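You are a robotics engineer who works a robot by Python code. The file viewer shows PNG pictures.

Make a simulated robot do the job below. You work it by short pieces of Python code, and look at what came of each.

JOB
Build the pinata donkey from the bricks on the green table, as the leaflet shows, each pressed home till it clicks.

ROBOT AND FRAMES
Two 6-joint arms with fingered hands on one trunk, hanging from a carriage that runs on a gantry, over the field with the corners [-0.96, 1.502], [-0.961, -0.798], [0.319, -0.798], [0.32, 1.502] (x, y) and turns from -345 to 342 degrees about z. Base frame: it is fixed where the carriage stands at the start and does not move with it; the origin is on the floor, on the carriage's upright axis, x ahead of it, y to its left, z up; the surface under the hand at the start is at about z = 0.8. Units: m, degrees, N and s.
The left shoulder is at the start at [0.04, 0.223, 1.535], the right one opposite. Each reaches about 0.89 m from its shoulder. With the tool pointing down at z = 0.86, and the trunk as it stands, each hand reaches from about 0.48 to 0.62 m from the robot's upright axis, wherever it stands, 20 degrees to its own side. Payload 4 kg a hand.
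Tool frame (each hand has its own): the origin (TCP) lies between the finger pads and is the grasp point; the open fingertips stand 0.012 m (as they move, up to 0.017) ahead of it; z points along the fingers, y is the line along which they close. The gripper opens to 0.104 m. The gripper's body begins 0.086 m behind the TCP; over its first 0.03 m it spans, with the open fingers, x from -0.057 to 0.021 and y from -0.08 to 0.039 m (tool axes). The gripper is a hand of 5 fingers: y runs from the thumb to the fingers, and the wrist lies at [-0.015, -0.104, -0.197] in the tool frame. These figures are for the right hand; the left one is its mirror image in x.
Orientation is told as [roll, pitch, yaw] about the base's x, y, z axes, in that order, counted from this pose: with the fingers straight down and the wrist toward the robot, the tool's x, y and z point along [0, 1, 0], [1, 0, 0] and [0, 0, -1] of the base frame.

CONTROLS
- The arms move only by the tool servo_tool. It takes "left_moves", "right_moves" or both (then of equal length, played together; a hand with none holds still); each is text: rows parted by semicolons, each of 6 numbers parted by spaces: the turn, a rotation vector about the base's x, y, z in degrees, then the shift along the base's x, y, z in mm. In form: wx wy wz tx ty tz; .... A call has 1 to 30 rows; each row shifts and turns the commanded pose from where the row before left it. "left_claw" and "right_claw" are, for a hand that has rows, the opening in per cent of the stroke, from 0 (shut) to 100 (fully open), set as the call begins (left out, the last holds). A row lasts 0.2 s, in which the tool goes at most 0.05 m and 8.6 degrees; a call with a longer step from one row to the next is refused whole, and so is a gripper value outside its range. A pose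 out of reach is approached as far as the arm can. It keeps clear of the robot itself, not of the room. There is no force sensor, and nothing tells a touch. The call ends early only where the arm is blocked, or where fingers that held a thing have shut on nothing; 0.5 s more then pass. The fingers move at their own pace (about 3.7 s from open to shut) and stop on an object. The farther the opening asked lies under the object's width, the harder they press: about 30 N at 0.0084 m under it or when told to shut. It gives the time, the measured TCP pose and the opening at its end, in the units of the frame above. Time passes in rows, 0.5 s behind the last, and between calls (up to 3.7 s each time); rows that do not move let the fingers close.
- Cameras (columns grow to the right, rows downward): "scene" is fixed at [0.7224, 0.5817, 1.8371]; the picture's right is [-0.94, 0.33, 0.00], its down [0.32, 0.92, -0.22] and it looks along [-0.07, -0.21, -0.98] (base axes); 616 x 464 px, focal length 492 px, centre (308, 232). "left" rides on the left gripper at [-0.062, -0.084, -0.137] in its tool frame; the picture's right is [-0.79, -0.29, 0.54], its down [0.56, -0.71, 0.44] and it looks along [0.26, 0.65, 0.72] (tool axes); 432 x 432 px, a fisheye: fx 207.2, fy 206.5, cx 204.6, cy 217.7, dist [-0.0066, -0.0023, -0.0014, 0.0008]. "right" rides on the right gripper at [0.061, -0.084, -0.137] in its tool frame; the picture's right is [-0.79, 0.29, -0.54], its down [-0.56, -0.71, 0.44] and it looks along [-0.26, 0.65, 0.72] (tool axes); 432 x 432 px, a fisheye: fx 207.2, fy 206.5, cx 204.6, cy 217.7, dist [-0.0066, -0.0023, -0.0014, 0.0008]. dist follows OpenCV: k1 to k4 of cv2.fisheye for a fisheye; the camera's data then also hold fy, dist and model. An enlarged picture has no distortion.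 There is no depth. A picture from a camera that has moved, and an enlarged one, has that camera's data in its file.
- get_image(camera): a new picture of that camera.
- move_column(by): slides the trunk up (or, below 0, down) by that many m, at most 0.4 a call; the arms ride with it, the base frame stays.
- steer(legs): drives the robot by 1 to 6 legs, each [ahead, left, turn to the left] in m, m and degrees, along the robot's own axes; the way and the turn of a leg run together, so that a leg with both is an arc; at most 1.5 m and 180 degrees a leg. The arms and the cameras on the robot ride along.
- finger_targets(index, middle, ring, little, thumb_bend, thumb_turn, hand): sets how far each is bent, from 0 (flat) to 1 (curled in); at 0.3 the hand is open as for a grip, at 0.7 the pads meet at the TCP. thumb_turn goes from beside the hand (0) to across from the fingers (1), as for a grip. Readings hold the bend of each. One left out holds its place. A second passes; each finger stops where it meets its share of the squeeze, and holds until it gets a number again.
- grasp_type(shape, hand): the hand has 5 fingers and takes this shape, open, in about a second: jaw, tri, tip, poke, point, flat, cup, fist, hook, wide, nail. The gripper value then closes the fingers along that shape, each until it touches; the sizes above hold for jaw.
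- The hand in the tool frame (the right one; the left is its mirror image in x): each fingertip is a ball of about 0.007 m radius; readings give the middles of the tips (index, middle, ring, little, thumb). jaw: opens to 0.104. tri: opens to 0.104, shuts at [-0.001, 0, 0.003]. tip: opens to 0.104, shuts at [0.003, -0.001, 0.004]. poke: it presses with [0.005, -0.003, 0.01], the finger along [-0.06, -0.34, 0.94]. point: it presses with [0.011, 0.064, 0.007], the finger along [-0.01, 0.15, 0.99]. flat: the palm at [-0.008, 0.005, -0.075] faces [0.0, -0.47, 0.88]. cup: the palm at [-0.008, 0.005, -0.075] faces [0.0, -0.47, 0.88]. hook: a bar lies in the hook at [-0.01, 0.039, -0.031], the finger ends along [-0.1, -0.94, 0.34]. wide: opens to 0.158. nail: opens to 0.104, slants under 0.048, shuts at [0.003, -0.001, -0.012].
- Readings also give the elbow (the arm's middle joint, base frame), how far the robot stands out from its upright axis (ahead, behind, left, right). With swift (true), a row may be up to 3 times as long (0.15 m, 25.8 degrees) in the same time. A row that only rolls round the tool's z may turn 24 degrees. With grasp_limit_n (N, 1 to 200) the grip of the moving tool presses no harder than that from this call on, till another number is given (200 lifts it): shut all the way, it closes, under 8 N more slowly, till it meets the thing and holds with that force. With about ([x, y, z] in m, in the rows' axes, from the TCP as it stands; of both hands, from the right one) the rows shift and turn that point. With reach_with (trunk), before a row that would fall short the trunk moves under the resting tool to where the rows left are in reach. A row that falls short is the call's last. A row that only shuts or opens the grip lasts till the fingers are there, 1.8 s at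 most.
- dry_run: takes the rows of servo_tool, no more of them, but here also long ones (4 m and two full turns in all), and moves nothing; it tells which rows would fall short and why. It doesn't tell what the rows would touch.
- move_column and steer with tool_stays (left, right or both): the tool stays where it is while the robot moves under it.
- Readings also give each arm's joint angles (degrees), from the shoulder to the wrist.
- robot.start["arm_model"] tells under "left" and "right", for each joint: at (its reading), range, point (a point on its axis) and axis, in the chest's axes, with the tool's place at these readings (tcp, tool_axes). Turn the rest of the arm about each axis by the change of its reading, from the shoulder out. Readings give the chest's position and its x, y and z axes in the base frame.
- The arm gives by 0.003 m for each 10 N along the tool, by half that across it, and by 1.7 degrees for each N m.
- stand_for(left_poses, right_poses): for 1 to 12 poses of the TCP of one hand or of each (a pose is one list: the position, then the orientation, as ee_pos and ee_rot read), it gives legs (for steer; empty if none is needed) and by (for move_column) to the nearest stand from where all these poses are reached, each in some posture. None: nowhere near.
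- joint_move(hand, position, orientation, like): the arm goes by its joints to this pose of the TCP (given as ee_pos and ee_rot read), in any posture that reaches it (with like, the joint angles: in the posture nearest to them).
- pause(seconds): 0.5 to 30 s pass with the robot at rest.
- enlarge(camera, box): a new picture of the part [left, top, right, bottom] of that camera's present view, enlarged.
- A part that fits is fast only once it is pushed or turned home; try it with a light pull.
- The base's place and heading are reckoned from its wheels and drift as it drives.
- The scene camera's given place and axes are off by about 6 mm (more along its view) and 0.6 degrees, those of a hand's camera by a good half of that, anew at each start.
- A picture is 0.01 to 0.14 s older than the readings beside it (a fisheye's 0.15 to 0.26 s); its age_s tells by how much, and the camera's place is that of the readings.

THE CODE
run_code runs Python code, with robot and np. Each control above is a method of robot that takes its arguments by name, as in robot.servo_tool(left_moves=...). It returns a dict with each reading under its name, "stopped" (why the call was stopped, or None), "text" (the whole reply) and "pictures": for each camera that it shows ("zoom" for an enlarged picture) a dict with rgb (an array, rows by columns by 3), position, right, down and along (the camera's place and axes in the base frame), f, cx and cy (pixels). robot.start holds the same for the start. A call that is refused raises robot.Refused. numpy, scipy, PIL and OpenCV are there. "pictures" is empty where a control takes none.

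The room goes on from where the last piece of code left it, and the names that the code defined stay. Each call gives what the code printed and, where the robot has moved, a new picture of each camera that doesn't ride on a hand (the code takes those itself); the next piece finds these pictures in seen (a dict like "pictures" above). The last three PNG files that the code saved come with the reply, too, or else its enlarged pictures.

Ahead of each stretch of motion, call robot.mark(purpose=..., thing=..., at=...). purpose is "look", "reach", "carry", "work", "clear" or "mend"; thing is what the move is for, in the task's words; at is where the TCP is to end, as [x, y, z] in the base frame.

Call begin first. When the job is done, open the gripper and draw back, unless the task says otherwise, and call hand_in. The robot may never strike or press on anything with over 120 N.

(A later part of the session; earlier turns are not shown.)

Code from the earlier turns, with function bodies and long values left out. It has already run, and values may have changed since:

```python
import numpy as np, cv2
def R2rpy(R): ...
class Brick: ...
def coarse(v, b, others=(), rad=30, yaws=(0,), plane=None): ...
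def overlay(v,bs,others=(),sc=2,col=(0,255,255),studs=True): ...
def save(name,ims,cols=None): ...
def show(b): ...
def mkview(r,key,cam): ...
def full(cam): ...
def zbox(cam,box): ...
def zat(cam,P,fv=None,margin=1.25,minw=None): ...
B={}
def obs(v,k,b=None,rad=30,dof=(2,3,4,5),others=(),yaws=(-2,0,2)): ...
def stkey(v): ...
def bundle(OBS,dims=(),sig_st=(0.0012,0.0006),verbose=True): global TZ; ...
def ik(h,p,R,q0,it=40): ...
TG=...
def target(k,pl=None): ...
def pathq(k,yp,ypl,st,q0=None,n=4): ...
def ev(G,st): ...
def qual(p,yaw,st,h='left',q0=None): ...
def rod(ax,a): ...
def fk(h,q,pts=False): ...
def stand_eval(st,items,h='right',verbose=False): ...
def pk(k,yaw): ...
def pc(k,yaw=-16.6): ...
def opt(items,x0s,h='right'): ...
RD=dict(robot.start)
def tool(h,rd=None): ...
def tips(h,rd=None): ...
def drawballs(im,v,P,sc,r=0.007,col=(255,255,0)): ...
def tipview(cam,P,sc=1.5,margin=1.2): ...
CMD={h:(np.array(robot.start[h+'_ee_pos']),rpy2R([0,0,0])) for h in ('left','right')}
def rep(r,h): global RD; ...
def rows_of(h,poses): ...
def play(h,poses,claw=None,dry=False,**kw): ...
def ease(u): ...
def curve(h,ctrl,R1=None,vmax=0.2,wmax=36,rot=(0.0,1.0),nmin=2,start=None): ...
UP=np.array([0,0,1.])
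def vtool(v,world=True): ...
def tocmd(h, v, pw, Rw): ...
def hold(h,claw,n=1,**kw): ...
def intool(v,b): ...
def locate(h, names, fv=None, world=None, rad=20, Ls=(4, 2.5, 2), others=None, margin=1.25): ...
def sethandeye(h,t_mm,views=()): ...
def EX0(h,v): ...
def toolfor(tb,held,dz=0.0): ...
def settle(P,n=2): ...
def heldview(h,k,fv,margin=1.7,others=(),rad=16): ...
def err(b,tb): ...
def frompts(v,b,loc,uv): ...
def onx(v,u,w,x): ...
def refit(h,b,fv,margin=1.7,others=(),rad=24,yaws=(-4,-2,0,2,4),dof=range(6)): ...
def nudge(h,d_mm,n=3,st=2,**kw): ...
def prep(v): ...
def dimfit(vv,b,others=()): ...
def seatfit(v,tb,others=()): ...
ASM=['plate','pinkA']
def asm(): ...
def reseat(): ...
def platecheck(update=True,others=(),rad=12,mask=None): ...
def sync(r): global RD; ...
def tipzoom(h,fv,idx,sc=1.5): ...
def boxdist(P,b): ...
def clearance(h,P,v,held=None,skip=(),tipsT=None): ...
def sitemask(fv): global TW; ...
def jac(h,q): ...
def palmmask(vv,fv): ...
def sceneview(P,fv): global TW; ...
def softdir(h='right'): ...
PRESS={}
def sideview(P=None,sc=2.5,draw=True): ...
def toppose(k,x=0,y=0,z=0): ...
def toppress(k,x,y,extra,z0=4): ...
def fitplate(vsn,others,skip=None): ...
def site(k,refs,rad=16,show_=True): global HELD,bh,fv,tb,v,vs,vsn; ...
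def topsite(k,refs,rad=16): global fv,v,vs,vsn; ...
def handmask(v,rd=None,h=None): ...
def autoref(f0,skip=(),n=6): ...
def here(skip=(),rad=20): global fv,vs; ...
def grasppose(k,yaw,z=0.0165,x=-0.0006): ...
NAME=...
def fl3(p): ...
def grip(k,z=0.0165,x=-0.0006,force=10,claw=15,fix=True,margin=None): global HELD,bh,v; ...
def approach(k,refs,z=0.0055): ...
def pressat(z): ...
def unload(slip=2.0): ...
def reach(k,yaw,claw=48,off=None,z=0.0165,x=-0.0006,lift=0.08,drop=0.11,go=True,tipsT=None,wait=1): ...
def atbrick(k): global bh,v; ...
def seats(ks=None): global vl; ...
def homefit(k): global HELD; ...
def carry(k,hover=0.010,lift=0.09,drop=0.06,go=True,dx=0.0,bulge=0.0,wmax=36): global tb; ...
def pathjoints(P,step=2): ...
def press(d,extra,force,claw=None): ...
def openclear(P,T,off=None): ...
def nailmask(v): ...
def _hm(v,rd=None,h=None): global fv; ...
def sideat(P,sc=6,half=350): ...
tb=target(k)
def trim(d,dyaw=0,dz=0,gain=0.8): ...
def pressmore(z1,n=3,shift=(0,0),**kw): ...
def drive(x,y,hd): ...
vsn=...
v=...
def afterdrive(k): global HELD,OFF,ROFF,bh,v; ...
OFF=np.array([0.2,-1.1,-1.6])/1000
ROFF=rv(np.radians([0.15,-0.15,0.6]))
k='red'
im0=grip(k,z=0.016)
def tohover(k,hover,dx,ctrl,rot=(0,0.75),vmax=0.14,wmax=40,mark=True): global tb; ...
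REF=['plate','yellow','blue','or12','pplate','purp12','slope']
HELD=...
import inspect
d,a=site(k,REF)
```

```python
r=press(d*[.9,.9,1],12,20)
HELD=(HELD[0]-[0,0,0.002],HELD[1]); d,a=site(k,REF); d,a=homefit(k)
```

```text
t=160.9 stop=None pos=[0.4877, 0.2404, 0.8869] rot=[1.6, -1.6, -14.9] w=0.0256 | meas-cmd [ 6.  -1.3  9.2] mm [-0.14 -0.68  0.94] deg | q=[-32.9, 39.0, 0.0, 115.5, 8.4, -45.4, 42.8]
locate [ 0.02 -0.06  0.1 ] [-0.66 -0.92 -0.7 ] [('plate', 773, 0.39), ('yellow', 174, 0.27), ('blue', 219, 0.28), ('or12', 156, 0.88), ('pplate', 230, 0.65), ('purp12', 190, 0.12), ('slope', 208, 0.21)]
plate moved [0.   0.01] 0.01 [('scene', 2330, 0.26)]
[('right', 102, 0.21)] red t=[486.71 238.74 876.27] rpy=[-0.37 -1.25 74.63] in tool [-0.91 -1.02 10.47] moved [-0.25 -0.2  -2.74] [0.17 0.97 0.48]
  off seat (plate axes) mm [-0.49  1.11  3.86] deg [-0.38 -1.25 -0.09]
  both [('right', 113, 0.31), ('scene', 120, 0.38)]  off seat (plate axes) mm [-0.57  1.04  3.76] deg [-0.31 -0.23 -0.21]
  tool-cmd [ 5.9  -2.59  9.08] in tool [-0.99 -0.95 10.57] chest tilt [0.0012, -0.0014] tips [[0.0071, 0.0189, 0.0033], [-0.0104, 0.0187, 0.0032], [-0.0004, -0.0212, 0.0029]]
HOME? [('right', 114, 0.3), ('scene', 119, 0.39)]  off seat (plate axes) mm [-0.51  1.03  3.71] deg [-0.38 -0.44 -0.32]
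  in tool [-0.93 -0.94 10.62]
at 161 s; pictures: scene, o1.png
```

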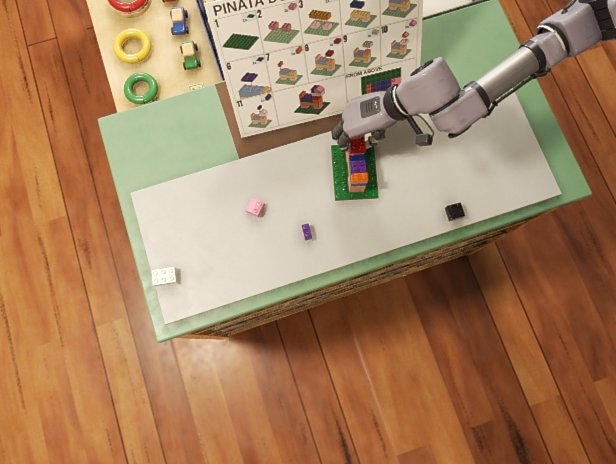

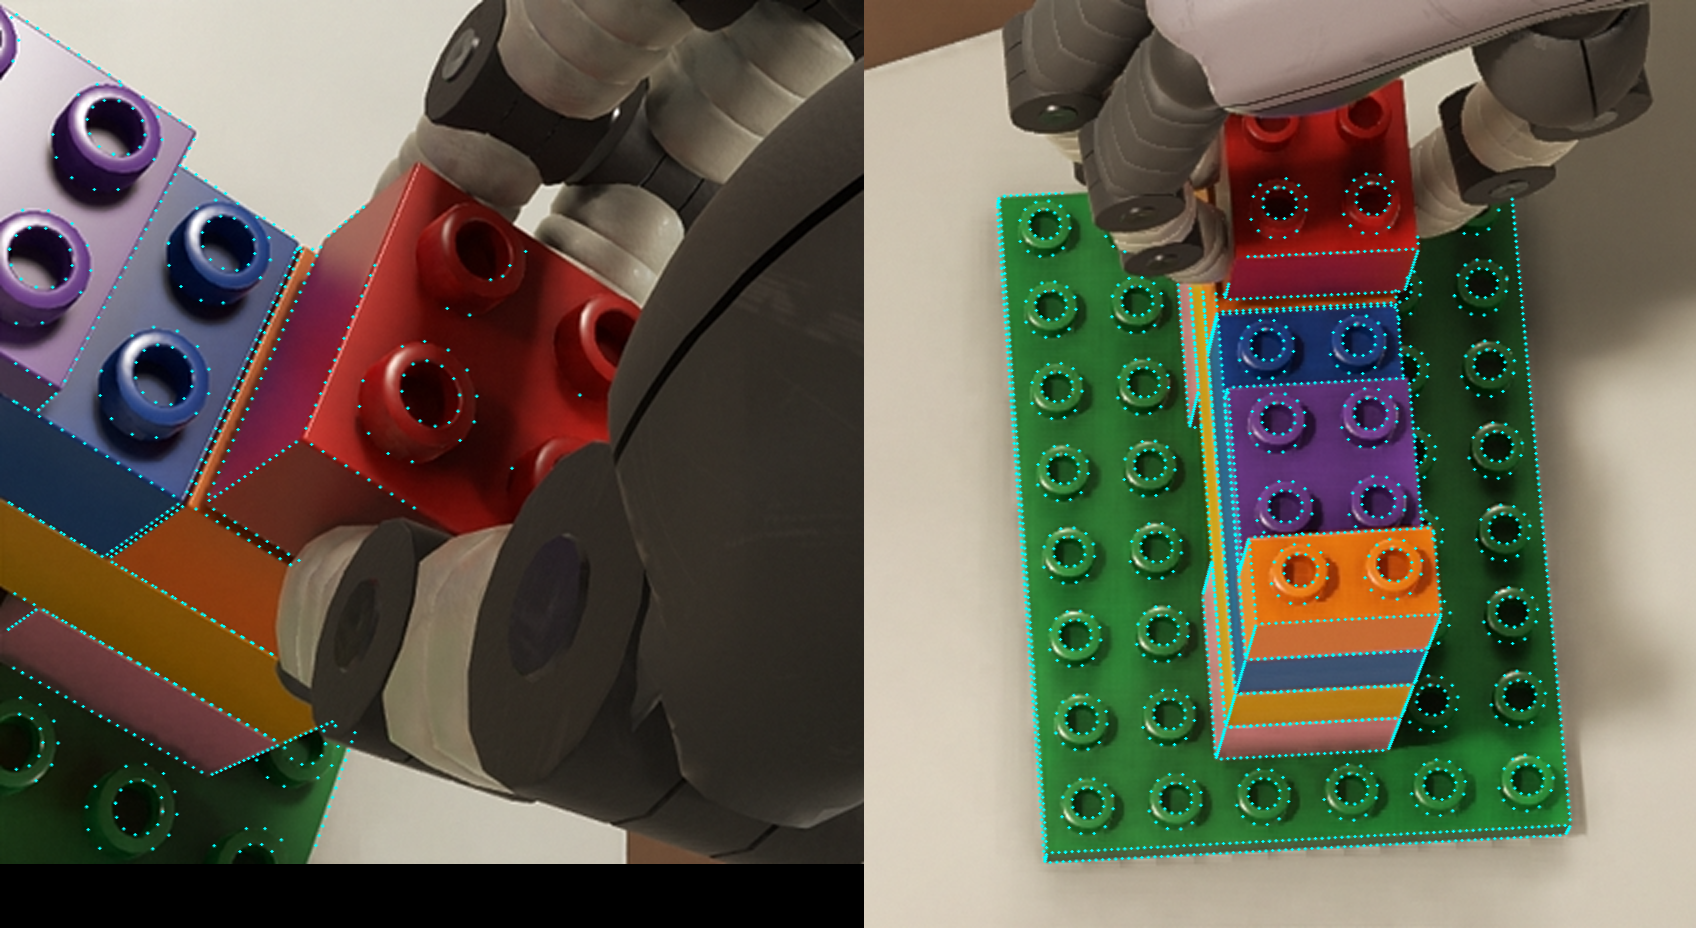

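```python
robot.mark(purpose='work',thing=NAME[k],at=fl3(PRESS['seat']))
r=pressmore(-2.5,3,(0.65,-1.35))
HELD=(HELD[0]+[0,0,0.001],HELD[1]); d,a=site(k,REF); d,a=homefit(k)
```

```text
t=162.0 stop=None pos=[0.4878, 0.2388, 0.8888] rot=[1.6, -0.9, -15.1] w=0.0246 | meas-cmd [ 0.2 -1.8  1.6] mm [ 0.04 -0.01  0.74] deg | q=[-32.4, 39.6, 0.0, 115.6, 9.5, -46.6, 42.8]
locate [-0.07 -0.03  0.09] [-1.88 -1.16 -2.06] [('plate', 781, 0.34), ('yellow', 175, 0.21), ('blue', 219, 0.28), ('or12', 157, 0.58), ('pplate', 230, 0.77), ('purp12', 191, 0.22), ('slope', 206, 0.2)]
plate moved [0.01 0.  ] -0.01 [('scene', 2338, 0.27)]
[('right', 121, 0.34)] red t=[488.14 238.26 872.96] rpy=[ 0.61 -2.27 74.36] in tool [-1.19  0.24 14.58] moved [-0.26  1.18  2.96] [ 0.37  1.89 -0.2 ]
  off seat (plate axes) mm [-0.59 -0.39  0.55] deg [ 0.6  -2.27 -0.33]
  both [('right', 121, 0.3), ('scene', 103, 0.52)]  off seat (plate axes) mm [-0.56 -0.26  0.46] deg [ 0.91 -2.44 -0.45]
  tool-cmd [ 0.27 -1.44  0.35] in tool [-1.16  0.11 14.67] chest tilt [0.0, -0.0002] tips [[0.0071, 0.0189, 0.0033], [-0.0104, 0.0187, 0.0032], [-0.0004, -0.0212, 0.0029]]
HOME? [('right', 114, 0.35), ('scene', 130, 0.29)]  off seat (plate axes) mm [0.15 0.65 3.35] deg [-0.38 -1.78  0.06]
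  in tool [-0.37 -0.75 11.79]
at 162 s; pictures: scene, o1.png
```

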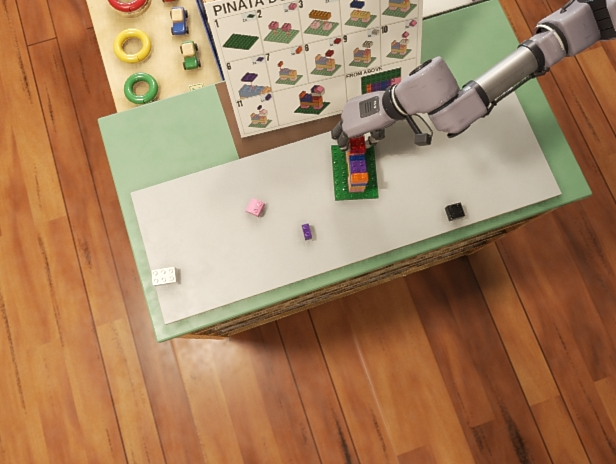

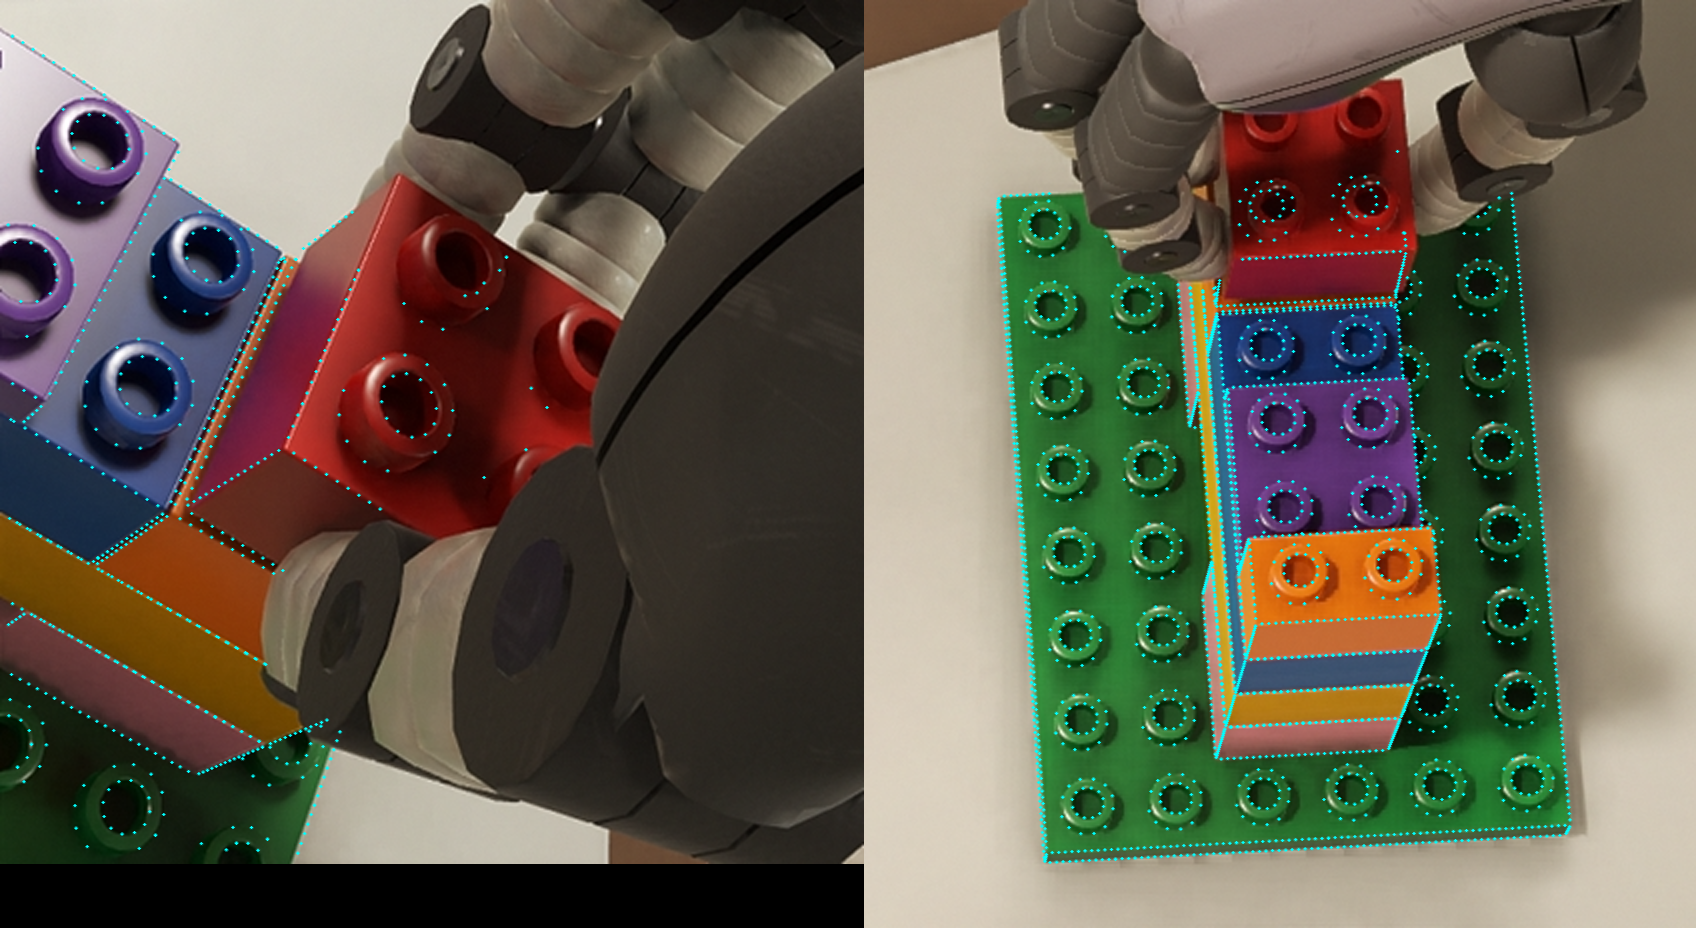

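```python
r=pressmore(-3.0,1,(0.15,-1.0))
H0=HELD; d,a=site(k,REF); d,a=homefit(k)
save('o1.png',[overlay(v,[B[k]]+asm()),overlay(vsn,[B[k]]+asm())[:,200:1032]])
```

```text
t=162.7 stop=None pos=[0.4878, 0.2387, 0.8888] rot=[1.6, -0.9, -15.2] w=0.0246 | meas-cmd [-0.6 -1.8  2.1] mm [ 0.04 -0.01  0.64] deg | q=[-32.3, 39.6, 0.0, 115.6, 9.5, -46.6, 42.8]
locate [-0.02 -0.02  0.1 ] [-1.93 -1.29 -1.88] [('plate', 777, 0.38), ('yellow', 175, 0.22), ('blue', 220, 0.31), ('or12', 160, 0.74), ('pplate', 230, 0.73), ('purp12', 193, 0.14), ('slope', 206, 0.26)]
plate moved [ 0.01 -0.  ] 0.0 [('scene', 2346, 0.27)]
[('right', 113, 0.3)] red t=[487.84 238.38 873.64] rpy=[ 0.61 -2.22 74.26] in tool [-1.03 -0.14 13.91] moved [-0.66  0.61  2.13] [0.96 0.4  0.51]
  off seat (plate axes) mm [-0.55 -0.05  1.23] deg [ 0.6  -2.22 -0.43]
  both [('right', 116, 0.33), ('scene', 107, 0.62)]  off seat (plate axes) mm [-0.73 -0.32  0.4 ] deg [ 0.95 -2.38 -0.48]
  tool-cmd [-0.46 -1.52  0.87] in tool [-1.24  0.11 14.75] chest tilt [0.0, -0.0002] tips [[0.0071, 0.0189, 0.0033], [-0.0104, 0.0187, 0.0032], [-0.0004, -0.0212, 0.0029]]
HOME? [('right', 111, 0.33), ('scene', 125, 0.35)]  off seat (plate axes) mm [0.01 0.68 3.39] deg [-0.28 -1.78 -0.1 ]
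  in tool [-0.41 -0.84 11.76]
at 163 s; pictures: scene, o1.png
```

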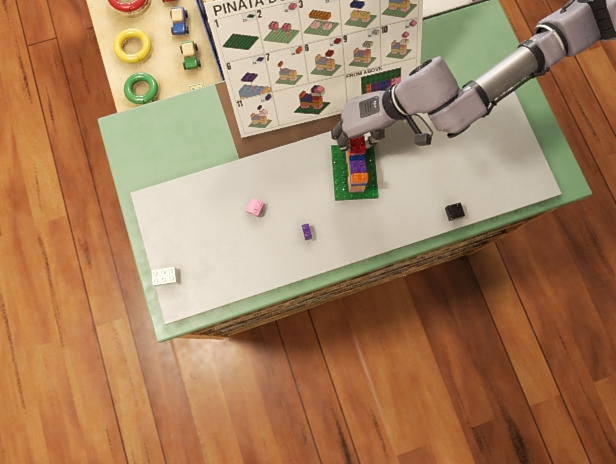

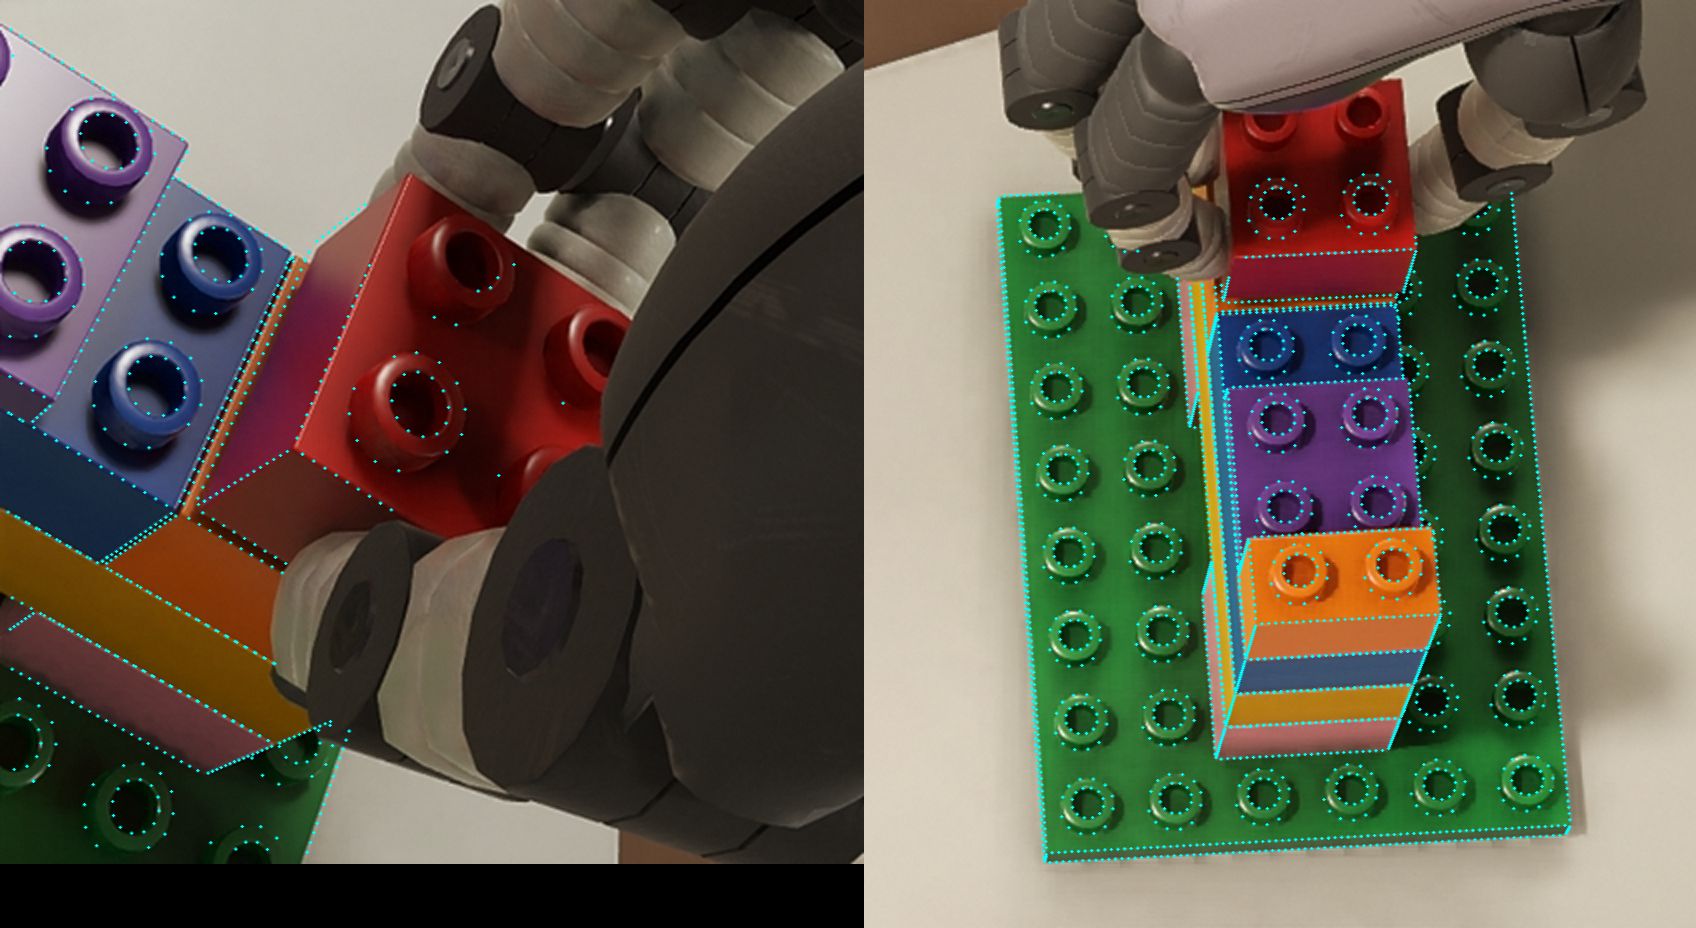

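```python
r=pressmore(-15.5,5,(0.1,-0.6),grasp_limit_n=25)
HELD=(HELD[0]-[0,0,0.001],HELD[1]); d,a=site(k,REF); d,a=homefit(k)
save('o1.png',[overlay(v,[B[k]]+asm()),overlay(vsn,[B[k]]+asm())[:,200:1032]])
```

```text
t=164.2 stop=None pos=[0.4879, 0.24, 0.8848] rot=[1.4, -1.6, -15.0] w=0.0240 | meas-cmd [ 4.8 -2.3 10.6] mm [-0.34 -0.63  0.84] deg | q=[-32.4, 38.2, 0.0, 115.4, 8.2, -45.9, 42.1]
locate [-0.   -0.06  0.1 ] [-1.32 -1.57 -1.12] [('plate', 775, 0.37), ('yellow', 174, 0.25), ('blue', 218, 0.28), ('or12', 156, 0.63), ('pplate', 230, 0.82), ('purp12', 191, 0.09), ('slope', 208, 0.23)]
plate moved [0.02 0.04] 0.01 [('scene', 2328, 0.27)]
[('right', 108, 0.21)] red t=[487.56 238.94 874.88] rpy=[-0.01 -1.94 74.88] in tool [-1.29 -0.46 10.77] moved [-0.88  0.38  0.01] [ 0.93  0.3  -0.1 ]
  off seat (plate axes) mm [-0.13  0.39  2.47] deg [-0.01 -1.94  0.17]
  both [('right', 108, 0.23), ('scene', 113, 0.47)]  off seat (plate axes) mm [0.12 0.75 3.45] deg [-0.5  -1.76  0.18]
  tool-cmd [ 4.85 -2.48 11.49] in tool [-1.01 -0.79  9.79] chest tilt [0.001, -0.0019] tips [[0.0071, 0.0189, 0.0033], [-0.0104, 0.0187, 0.0032], [-0.0006, -0.0213, 0.0029]]
HOME? [('right', 108, 0.29), ('scene', 112, 0.26)]  off seat (plate axes) mm [-0.38  0.89  3.77] deg [-0.41 -0.4  -0.18]
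  in tool [-1.5  -0.92  9.45]
at 164 s; pictures: scene, o1.png
```

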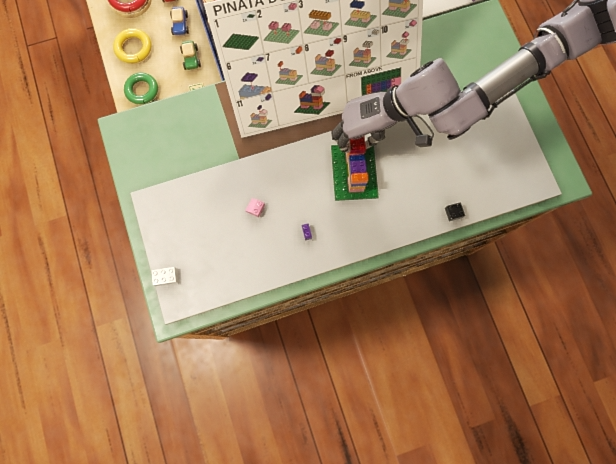

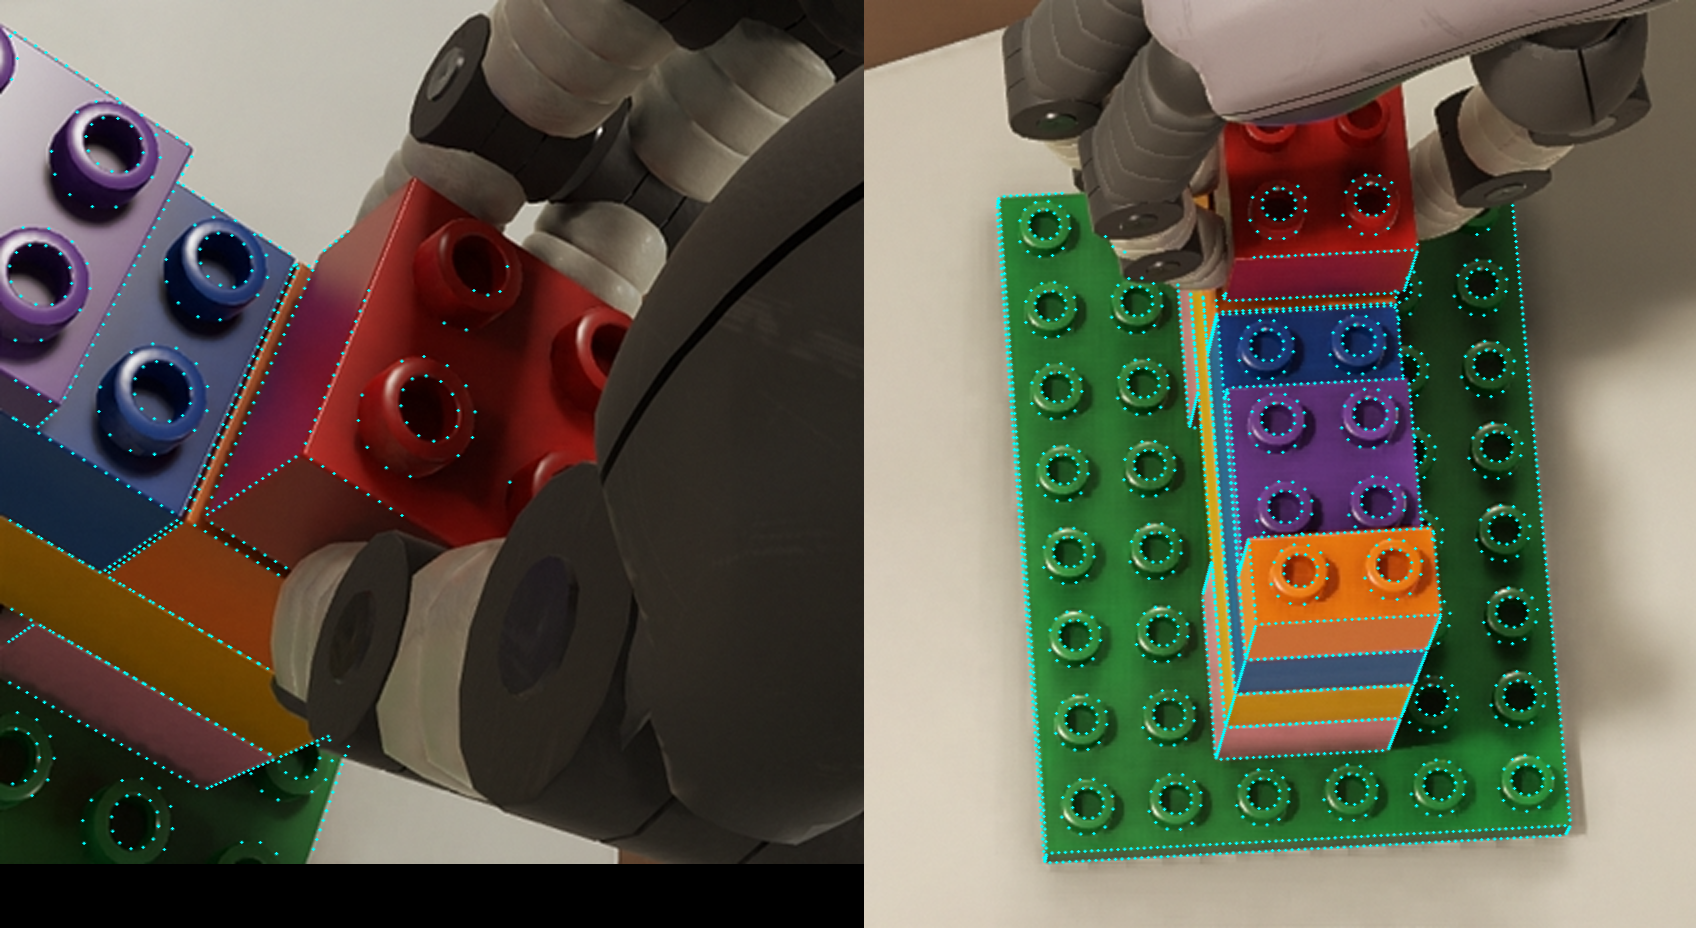

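```python
robot.mark(purpose='mend',thing=NAME[k],at=fl3(PRESS['seat']))
r=pressmore(-1.5,3,(-0.2,0.3))
HELD=(HELD[0]+[0,0,0.0008],HELD[1]); d,a=site(k,REF); d,a=homefit(k)
save('o1.png',[overlay(v,[B[k]]+asm()),overlay(vsn,[B[k]]+asm())[:,200:1032]])
```

```text
t=165.3 stop=None pos=[0.4889, 0.2407, 0.8879] rot=[1.8, -0.7, -15.3] w=0.0224 | meas-cmd [-0.4  0.6 -0.3] mm [0.29 0.13 0.55] deg | q=[-31.8, 38.9, 0.0, 115.6, 9.6, -47.2, 42.2]
locate [-0.26 -0.16  0.05] [-1.64 -0.21 -1.36] [('plate', 803, 0.4), ('yellow', 176, 0.25), ('blue', 220, 0.33), ('or12', 159, 0.61), ('pplate', 230, 0.81), ('purp12', 190, 0.2), ('slope', 206, 0.19)]
plate moved [0.05 0.9 ] 0.08 [('scene', 2334, 0.27)]
[('right', 114, 0.26)] red t=[488.58 240.04 874.27] rpy=[ 1.   -2.   74.69] in tool [-1.36 -0.48 12.45] moved [0.14 0.44 2.2 ] [ 0.69  1.63 -0.52]
  off seat (plate axes) mm [ 0.32 -0.45  1.87] deg [ 0.99 -2.   -0.08]
  both [('right', 114, 0.35), ('scene', 126, 0.32)]  off seat (plate axes) mm [ 0.59 -0.04  2.98] deg [ 0.65 -1.72  0.12]
  tool-cmd [-0.23  0.83 -1.44] in tool [-1.06 -0.87 11.34] chest tilt [0.0, 0.0] tips [[0.0071, 0.0189, 0.0033], [-0.0104, 0.0187, 0.0032], [-0.0006, -0.0213, 0.0029]]
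HOME? [('right', 112, 0.25), ('scene', 126, 0.17)]  off seat (plate axes) mm [0.02 0.02 3.49] deg [0.65 0.07 0.09]
  in tool [-1.62 -0.92 10.82]
at 165 s; pictures: scene, o1.png
```

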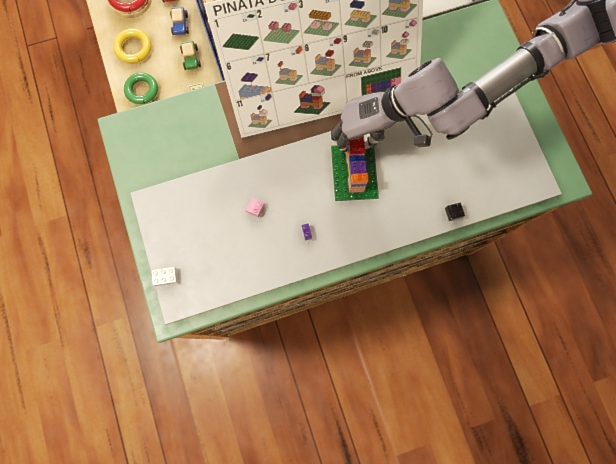

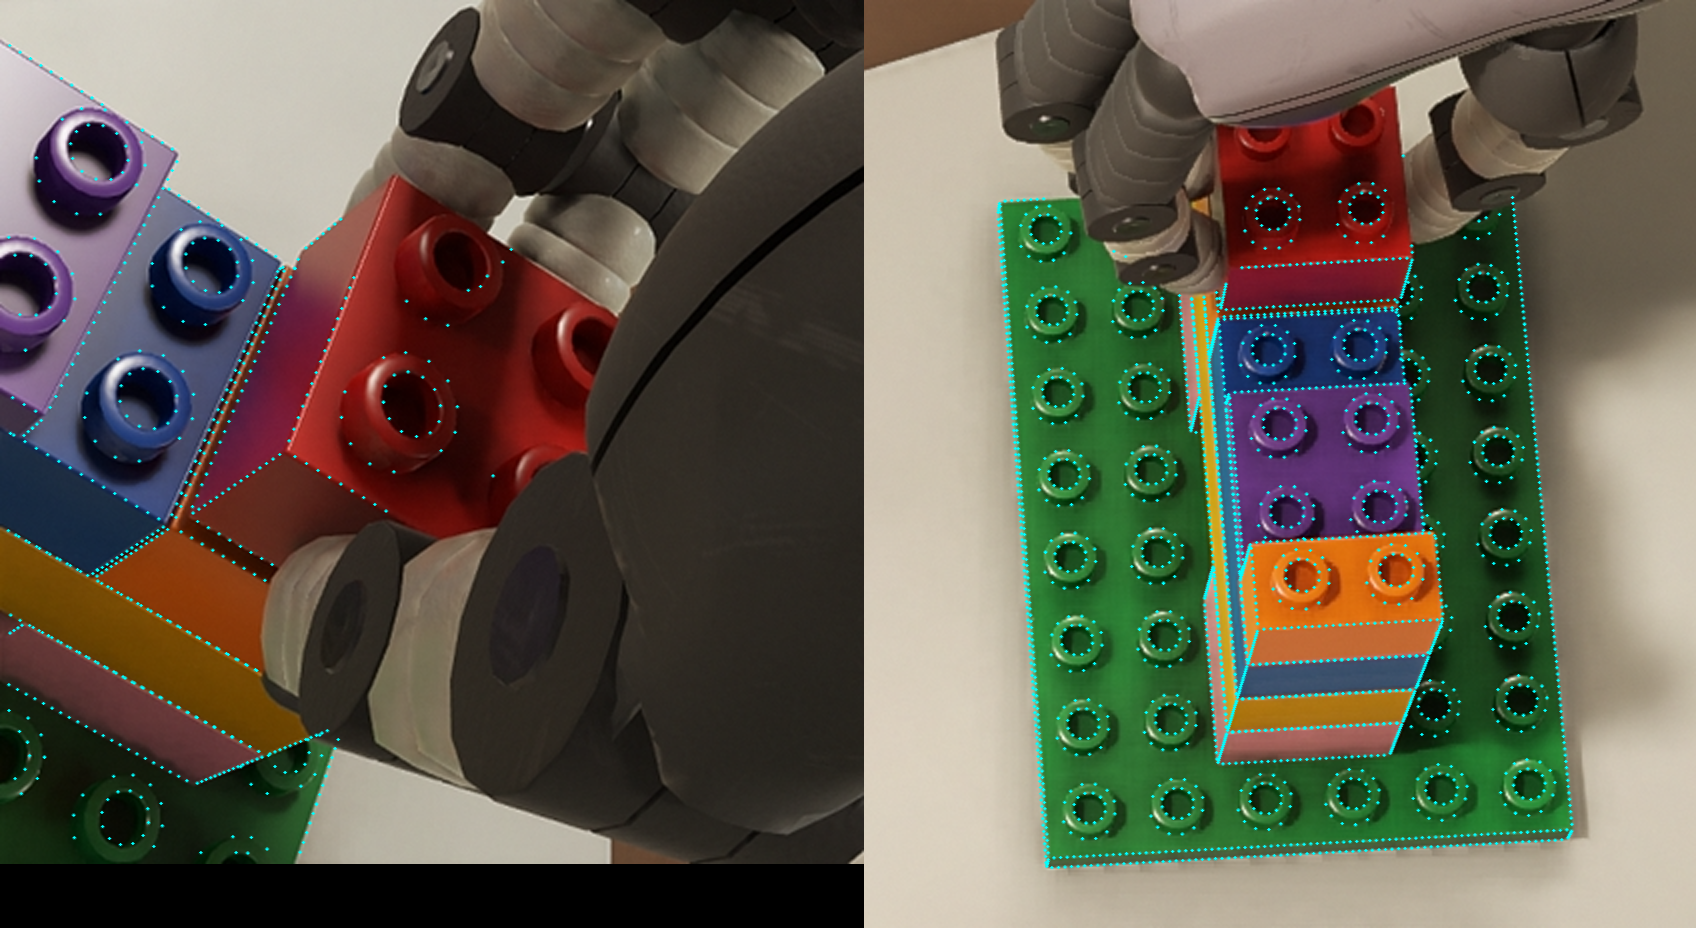

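```python
robot.mark(purpose='work',thing=NAME[k],at=fl3(PRESS['seat']-UP*0.005))
r=pressmore(-17,5,(0.2,-0.7))
HELD=(HELD[0]-[0,0,0.0008],HELD[1]); d,a=site(k,REF); d,a=homefit(k)
save('o1.png',[overlay(v,[B[k]]+asm()),overlay(vsn,[B[k]]+asm())[:,200:1032]])
```

```text
t=166.8 stop=None pos=[0.4889, 0.2425, 0.8822] rot=[1.8, -1.6, -15.0] w=0.0225 | meas-cmd [6.1 0.  9.5] mm [ 0.05 -0.73  0.85] deg | q=[-32.1, 37.5, 0.0, 114.8, 8.4, -45.6, 41.4]
locate [-0.05 -0.12  0.16] [-0.96 -2.29 -1.81] [('plate', 792, 0.35), ('yellow', 170, 0.23), ('blue', 193, 0.36), ('or12', 157, 0.71), ('pplate', 228, 0.76), ('purp12', 189, 0.13), ('slope', 206, 0.22)]
plate moved [-0.02  0.2 ] 0.04 [('scene', 2246, 0.27)]
[('right', 109, 0.18)] red t=[488.08 240.23 870.97] rpy=[ 1.26 -1.51 74.63] in tool [-1.39 -0.65 10.72] moved [0.23 0.27 0.7 ] [1.33 1.37 0.73]
  off seat (plate axes) mm [ 0.18  0.03 -1.44] deg [ 1.26 -1.51 -0.18]
  both [('right', 109, 0.31), ('scene', 113, 0.32)]  off seat (plate axes) mm [ 0.47 -0.1  -0.42] deg [-0.11 -1.33  0.16]
  tool-cmd [ 5.89 -1.29  9.04] in tool [-1.07 -0.49  9.72] chest tilt [0.0012, -0.0012] tips [[0.0071, 0.0189, 0.0033], [-0.0099, 0.02, 0.0032], [-0.0006, -0.0213, 0.0029]]
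HOME? [('right', 108, 0.44), ('scene', 112, 0.32)]  off seat (plate axes) mm [ 0.44 -0.13 -0.36] deg [-0.13 -1.07  0.35]
  in tool [-1.1  -0.46  9.65]
at 167 s; pictures: scene, o1.png
```

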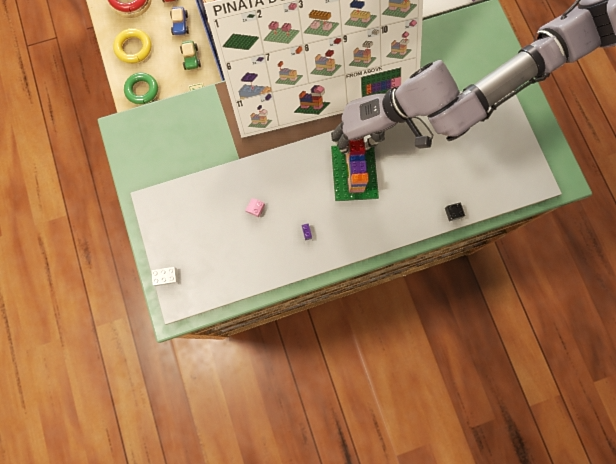

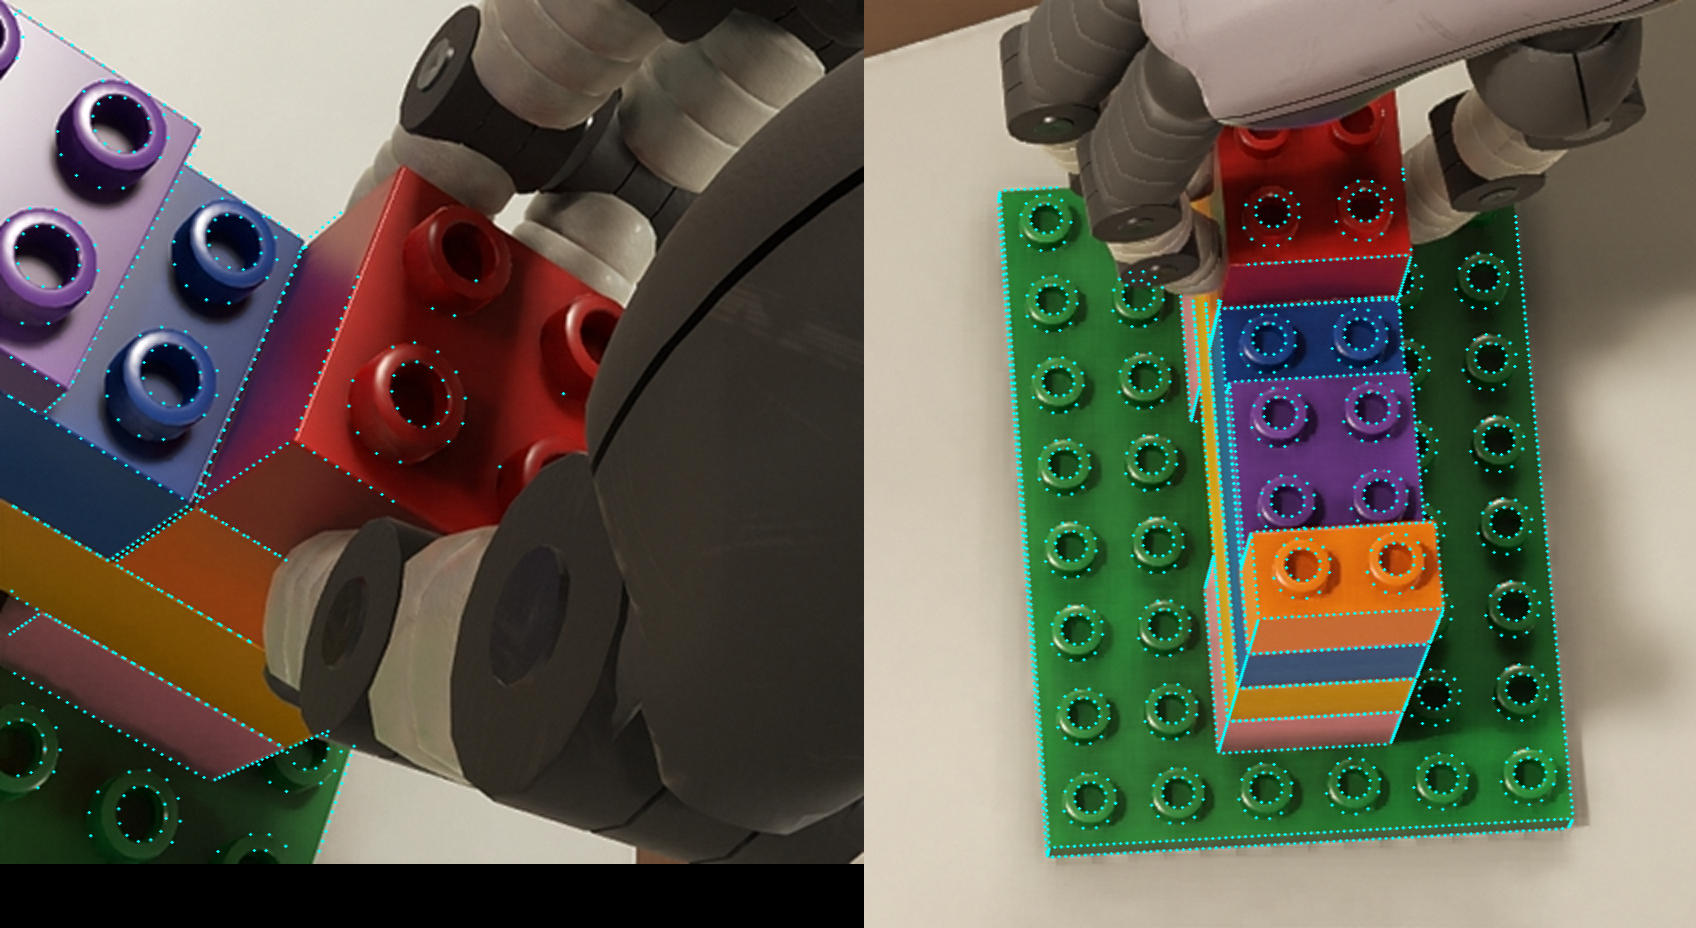

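```python
robot.mark(purpose='clear',thing=NAME[k],at=fl3(PRESS['seat']+UP*0.04))
p0,R=CMD['right']; p1=PRESS['seat']+np.array([-1.9,0.9,-5.3])/1000
r=play('right',[(p0+(p1-p0)*u,R) for u in (1/3,2/3,1)])
ASM.append(k); reseat()
from PIL import Image
z1=robot.enlarge(camera='scene',box=[225,45,365,140])['pictures']['zoom']['rgb']
z2=robot.enlarge(camera='scene',box=[300,10,440,105])['pictures']['zoom']['rgb']
Image.fromarray(z1).resize((z1.shape[1]*2,z1.shape[0]*2),Image.LANCZOS).save('l1.png'); Image.fromarray(z2).resize((z2.shape[1]*2,z2.shape[0]*2),Image.LANCZOS).save('l2.png')
print(TG, RD['robot x, y, heading'], RD.keys())
```

```text
t=167.8 stop=None pos=[0.489, 0.2423, 0.8832] rot=[1.8, -0.7, -15.2] w=0.0222 | meas-cmd [-0.4  1.6 -1.2] mm [0.29 0.13 0.65] deg | q=[-31.5, 38.3, 0.0, 114.9, 9.7, -46.6, 41.4]
{'pinkA': (32, 0, 0), 'pinkB': (-32, 0, 0), 'yellow': (0, 1, 0), 'blue': (16, 2, 0), 'orange': (-32, 2, 0), 'pplate': (16, 3, 0), 'or12': (40, 3, 0), 'red': (-32, 3, 0), 'white': (-40, 4, 0), 'slope': (-48, 5, 180), 'purp12': (-24, 5, 0)} [0.1519, 0.6825, -0.8] dict_keys(['stopped', 'clock', 'left_ee_pos', 'left_ee_rot', 'left_gripper_width', 'left_shape', 'left_bend', 'left_fingertips', 'left_joint angles', 'left_elbow', 'right_ee_pos', 'right_ee_rot', 'right_gripper_width', 'right_shape', 'right_bend', 'right_fingertips', 'right_joint angles', 'right_elbow', "right joints allow a turn about the tool's z of", 'trunk travel left (down, up)', 'robot x, y, heading', 'stands out', 'chest position', 'chest axes'])
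at 168 s; pictures: scene, l1.png, l2.png
```

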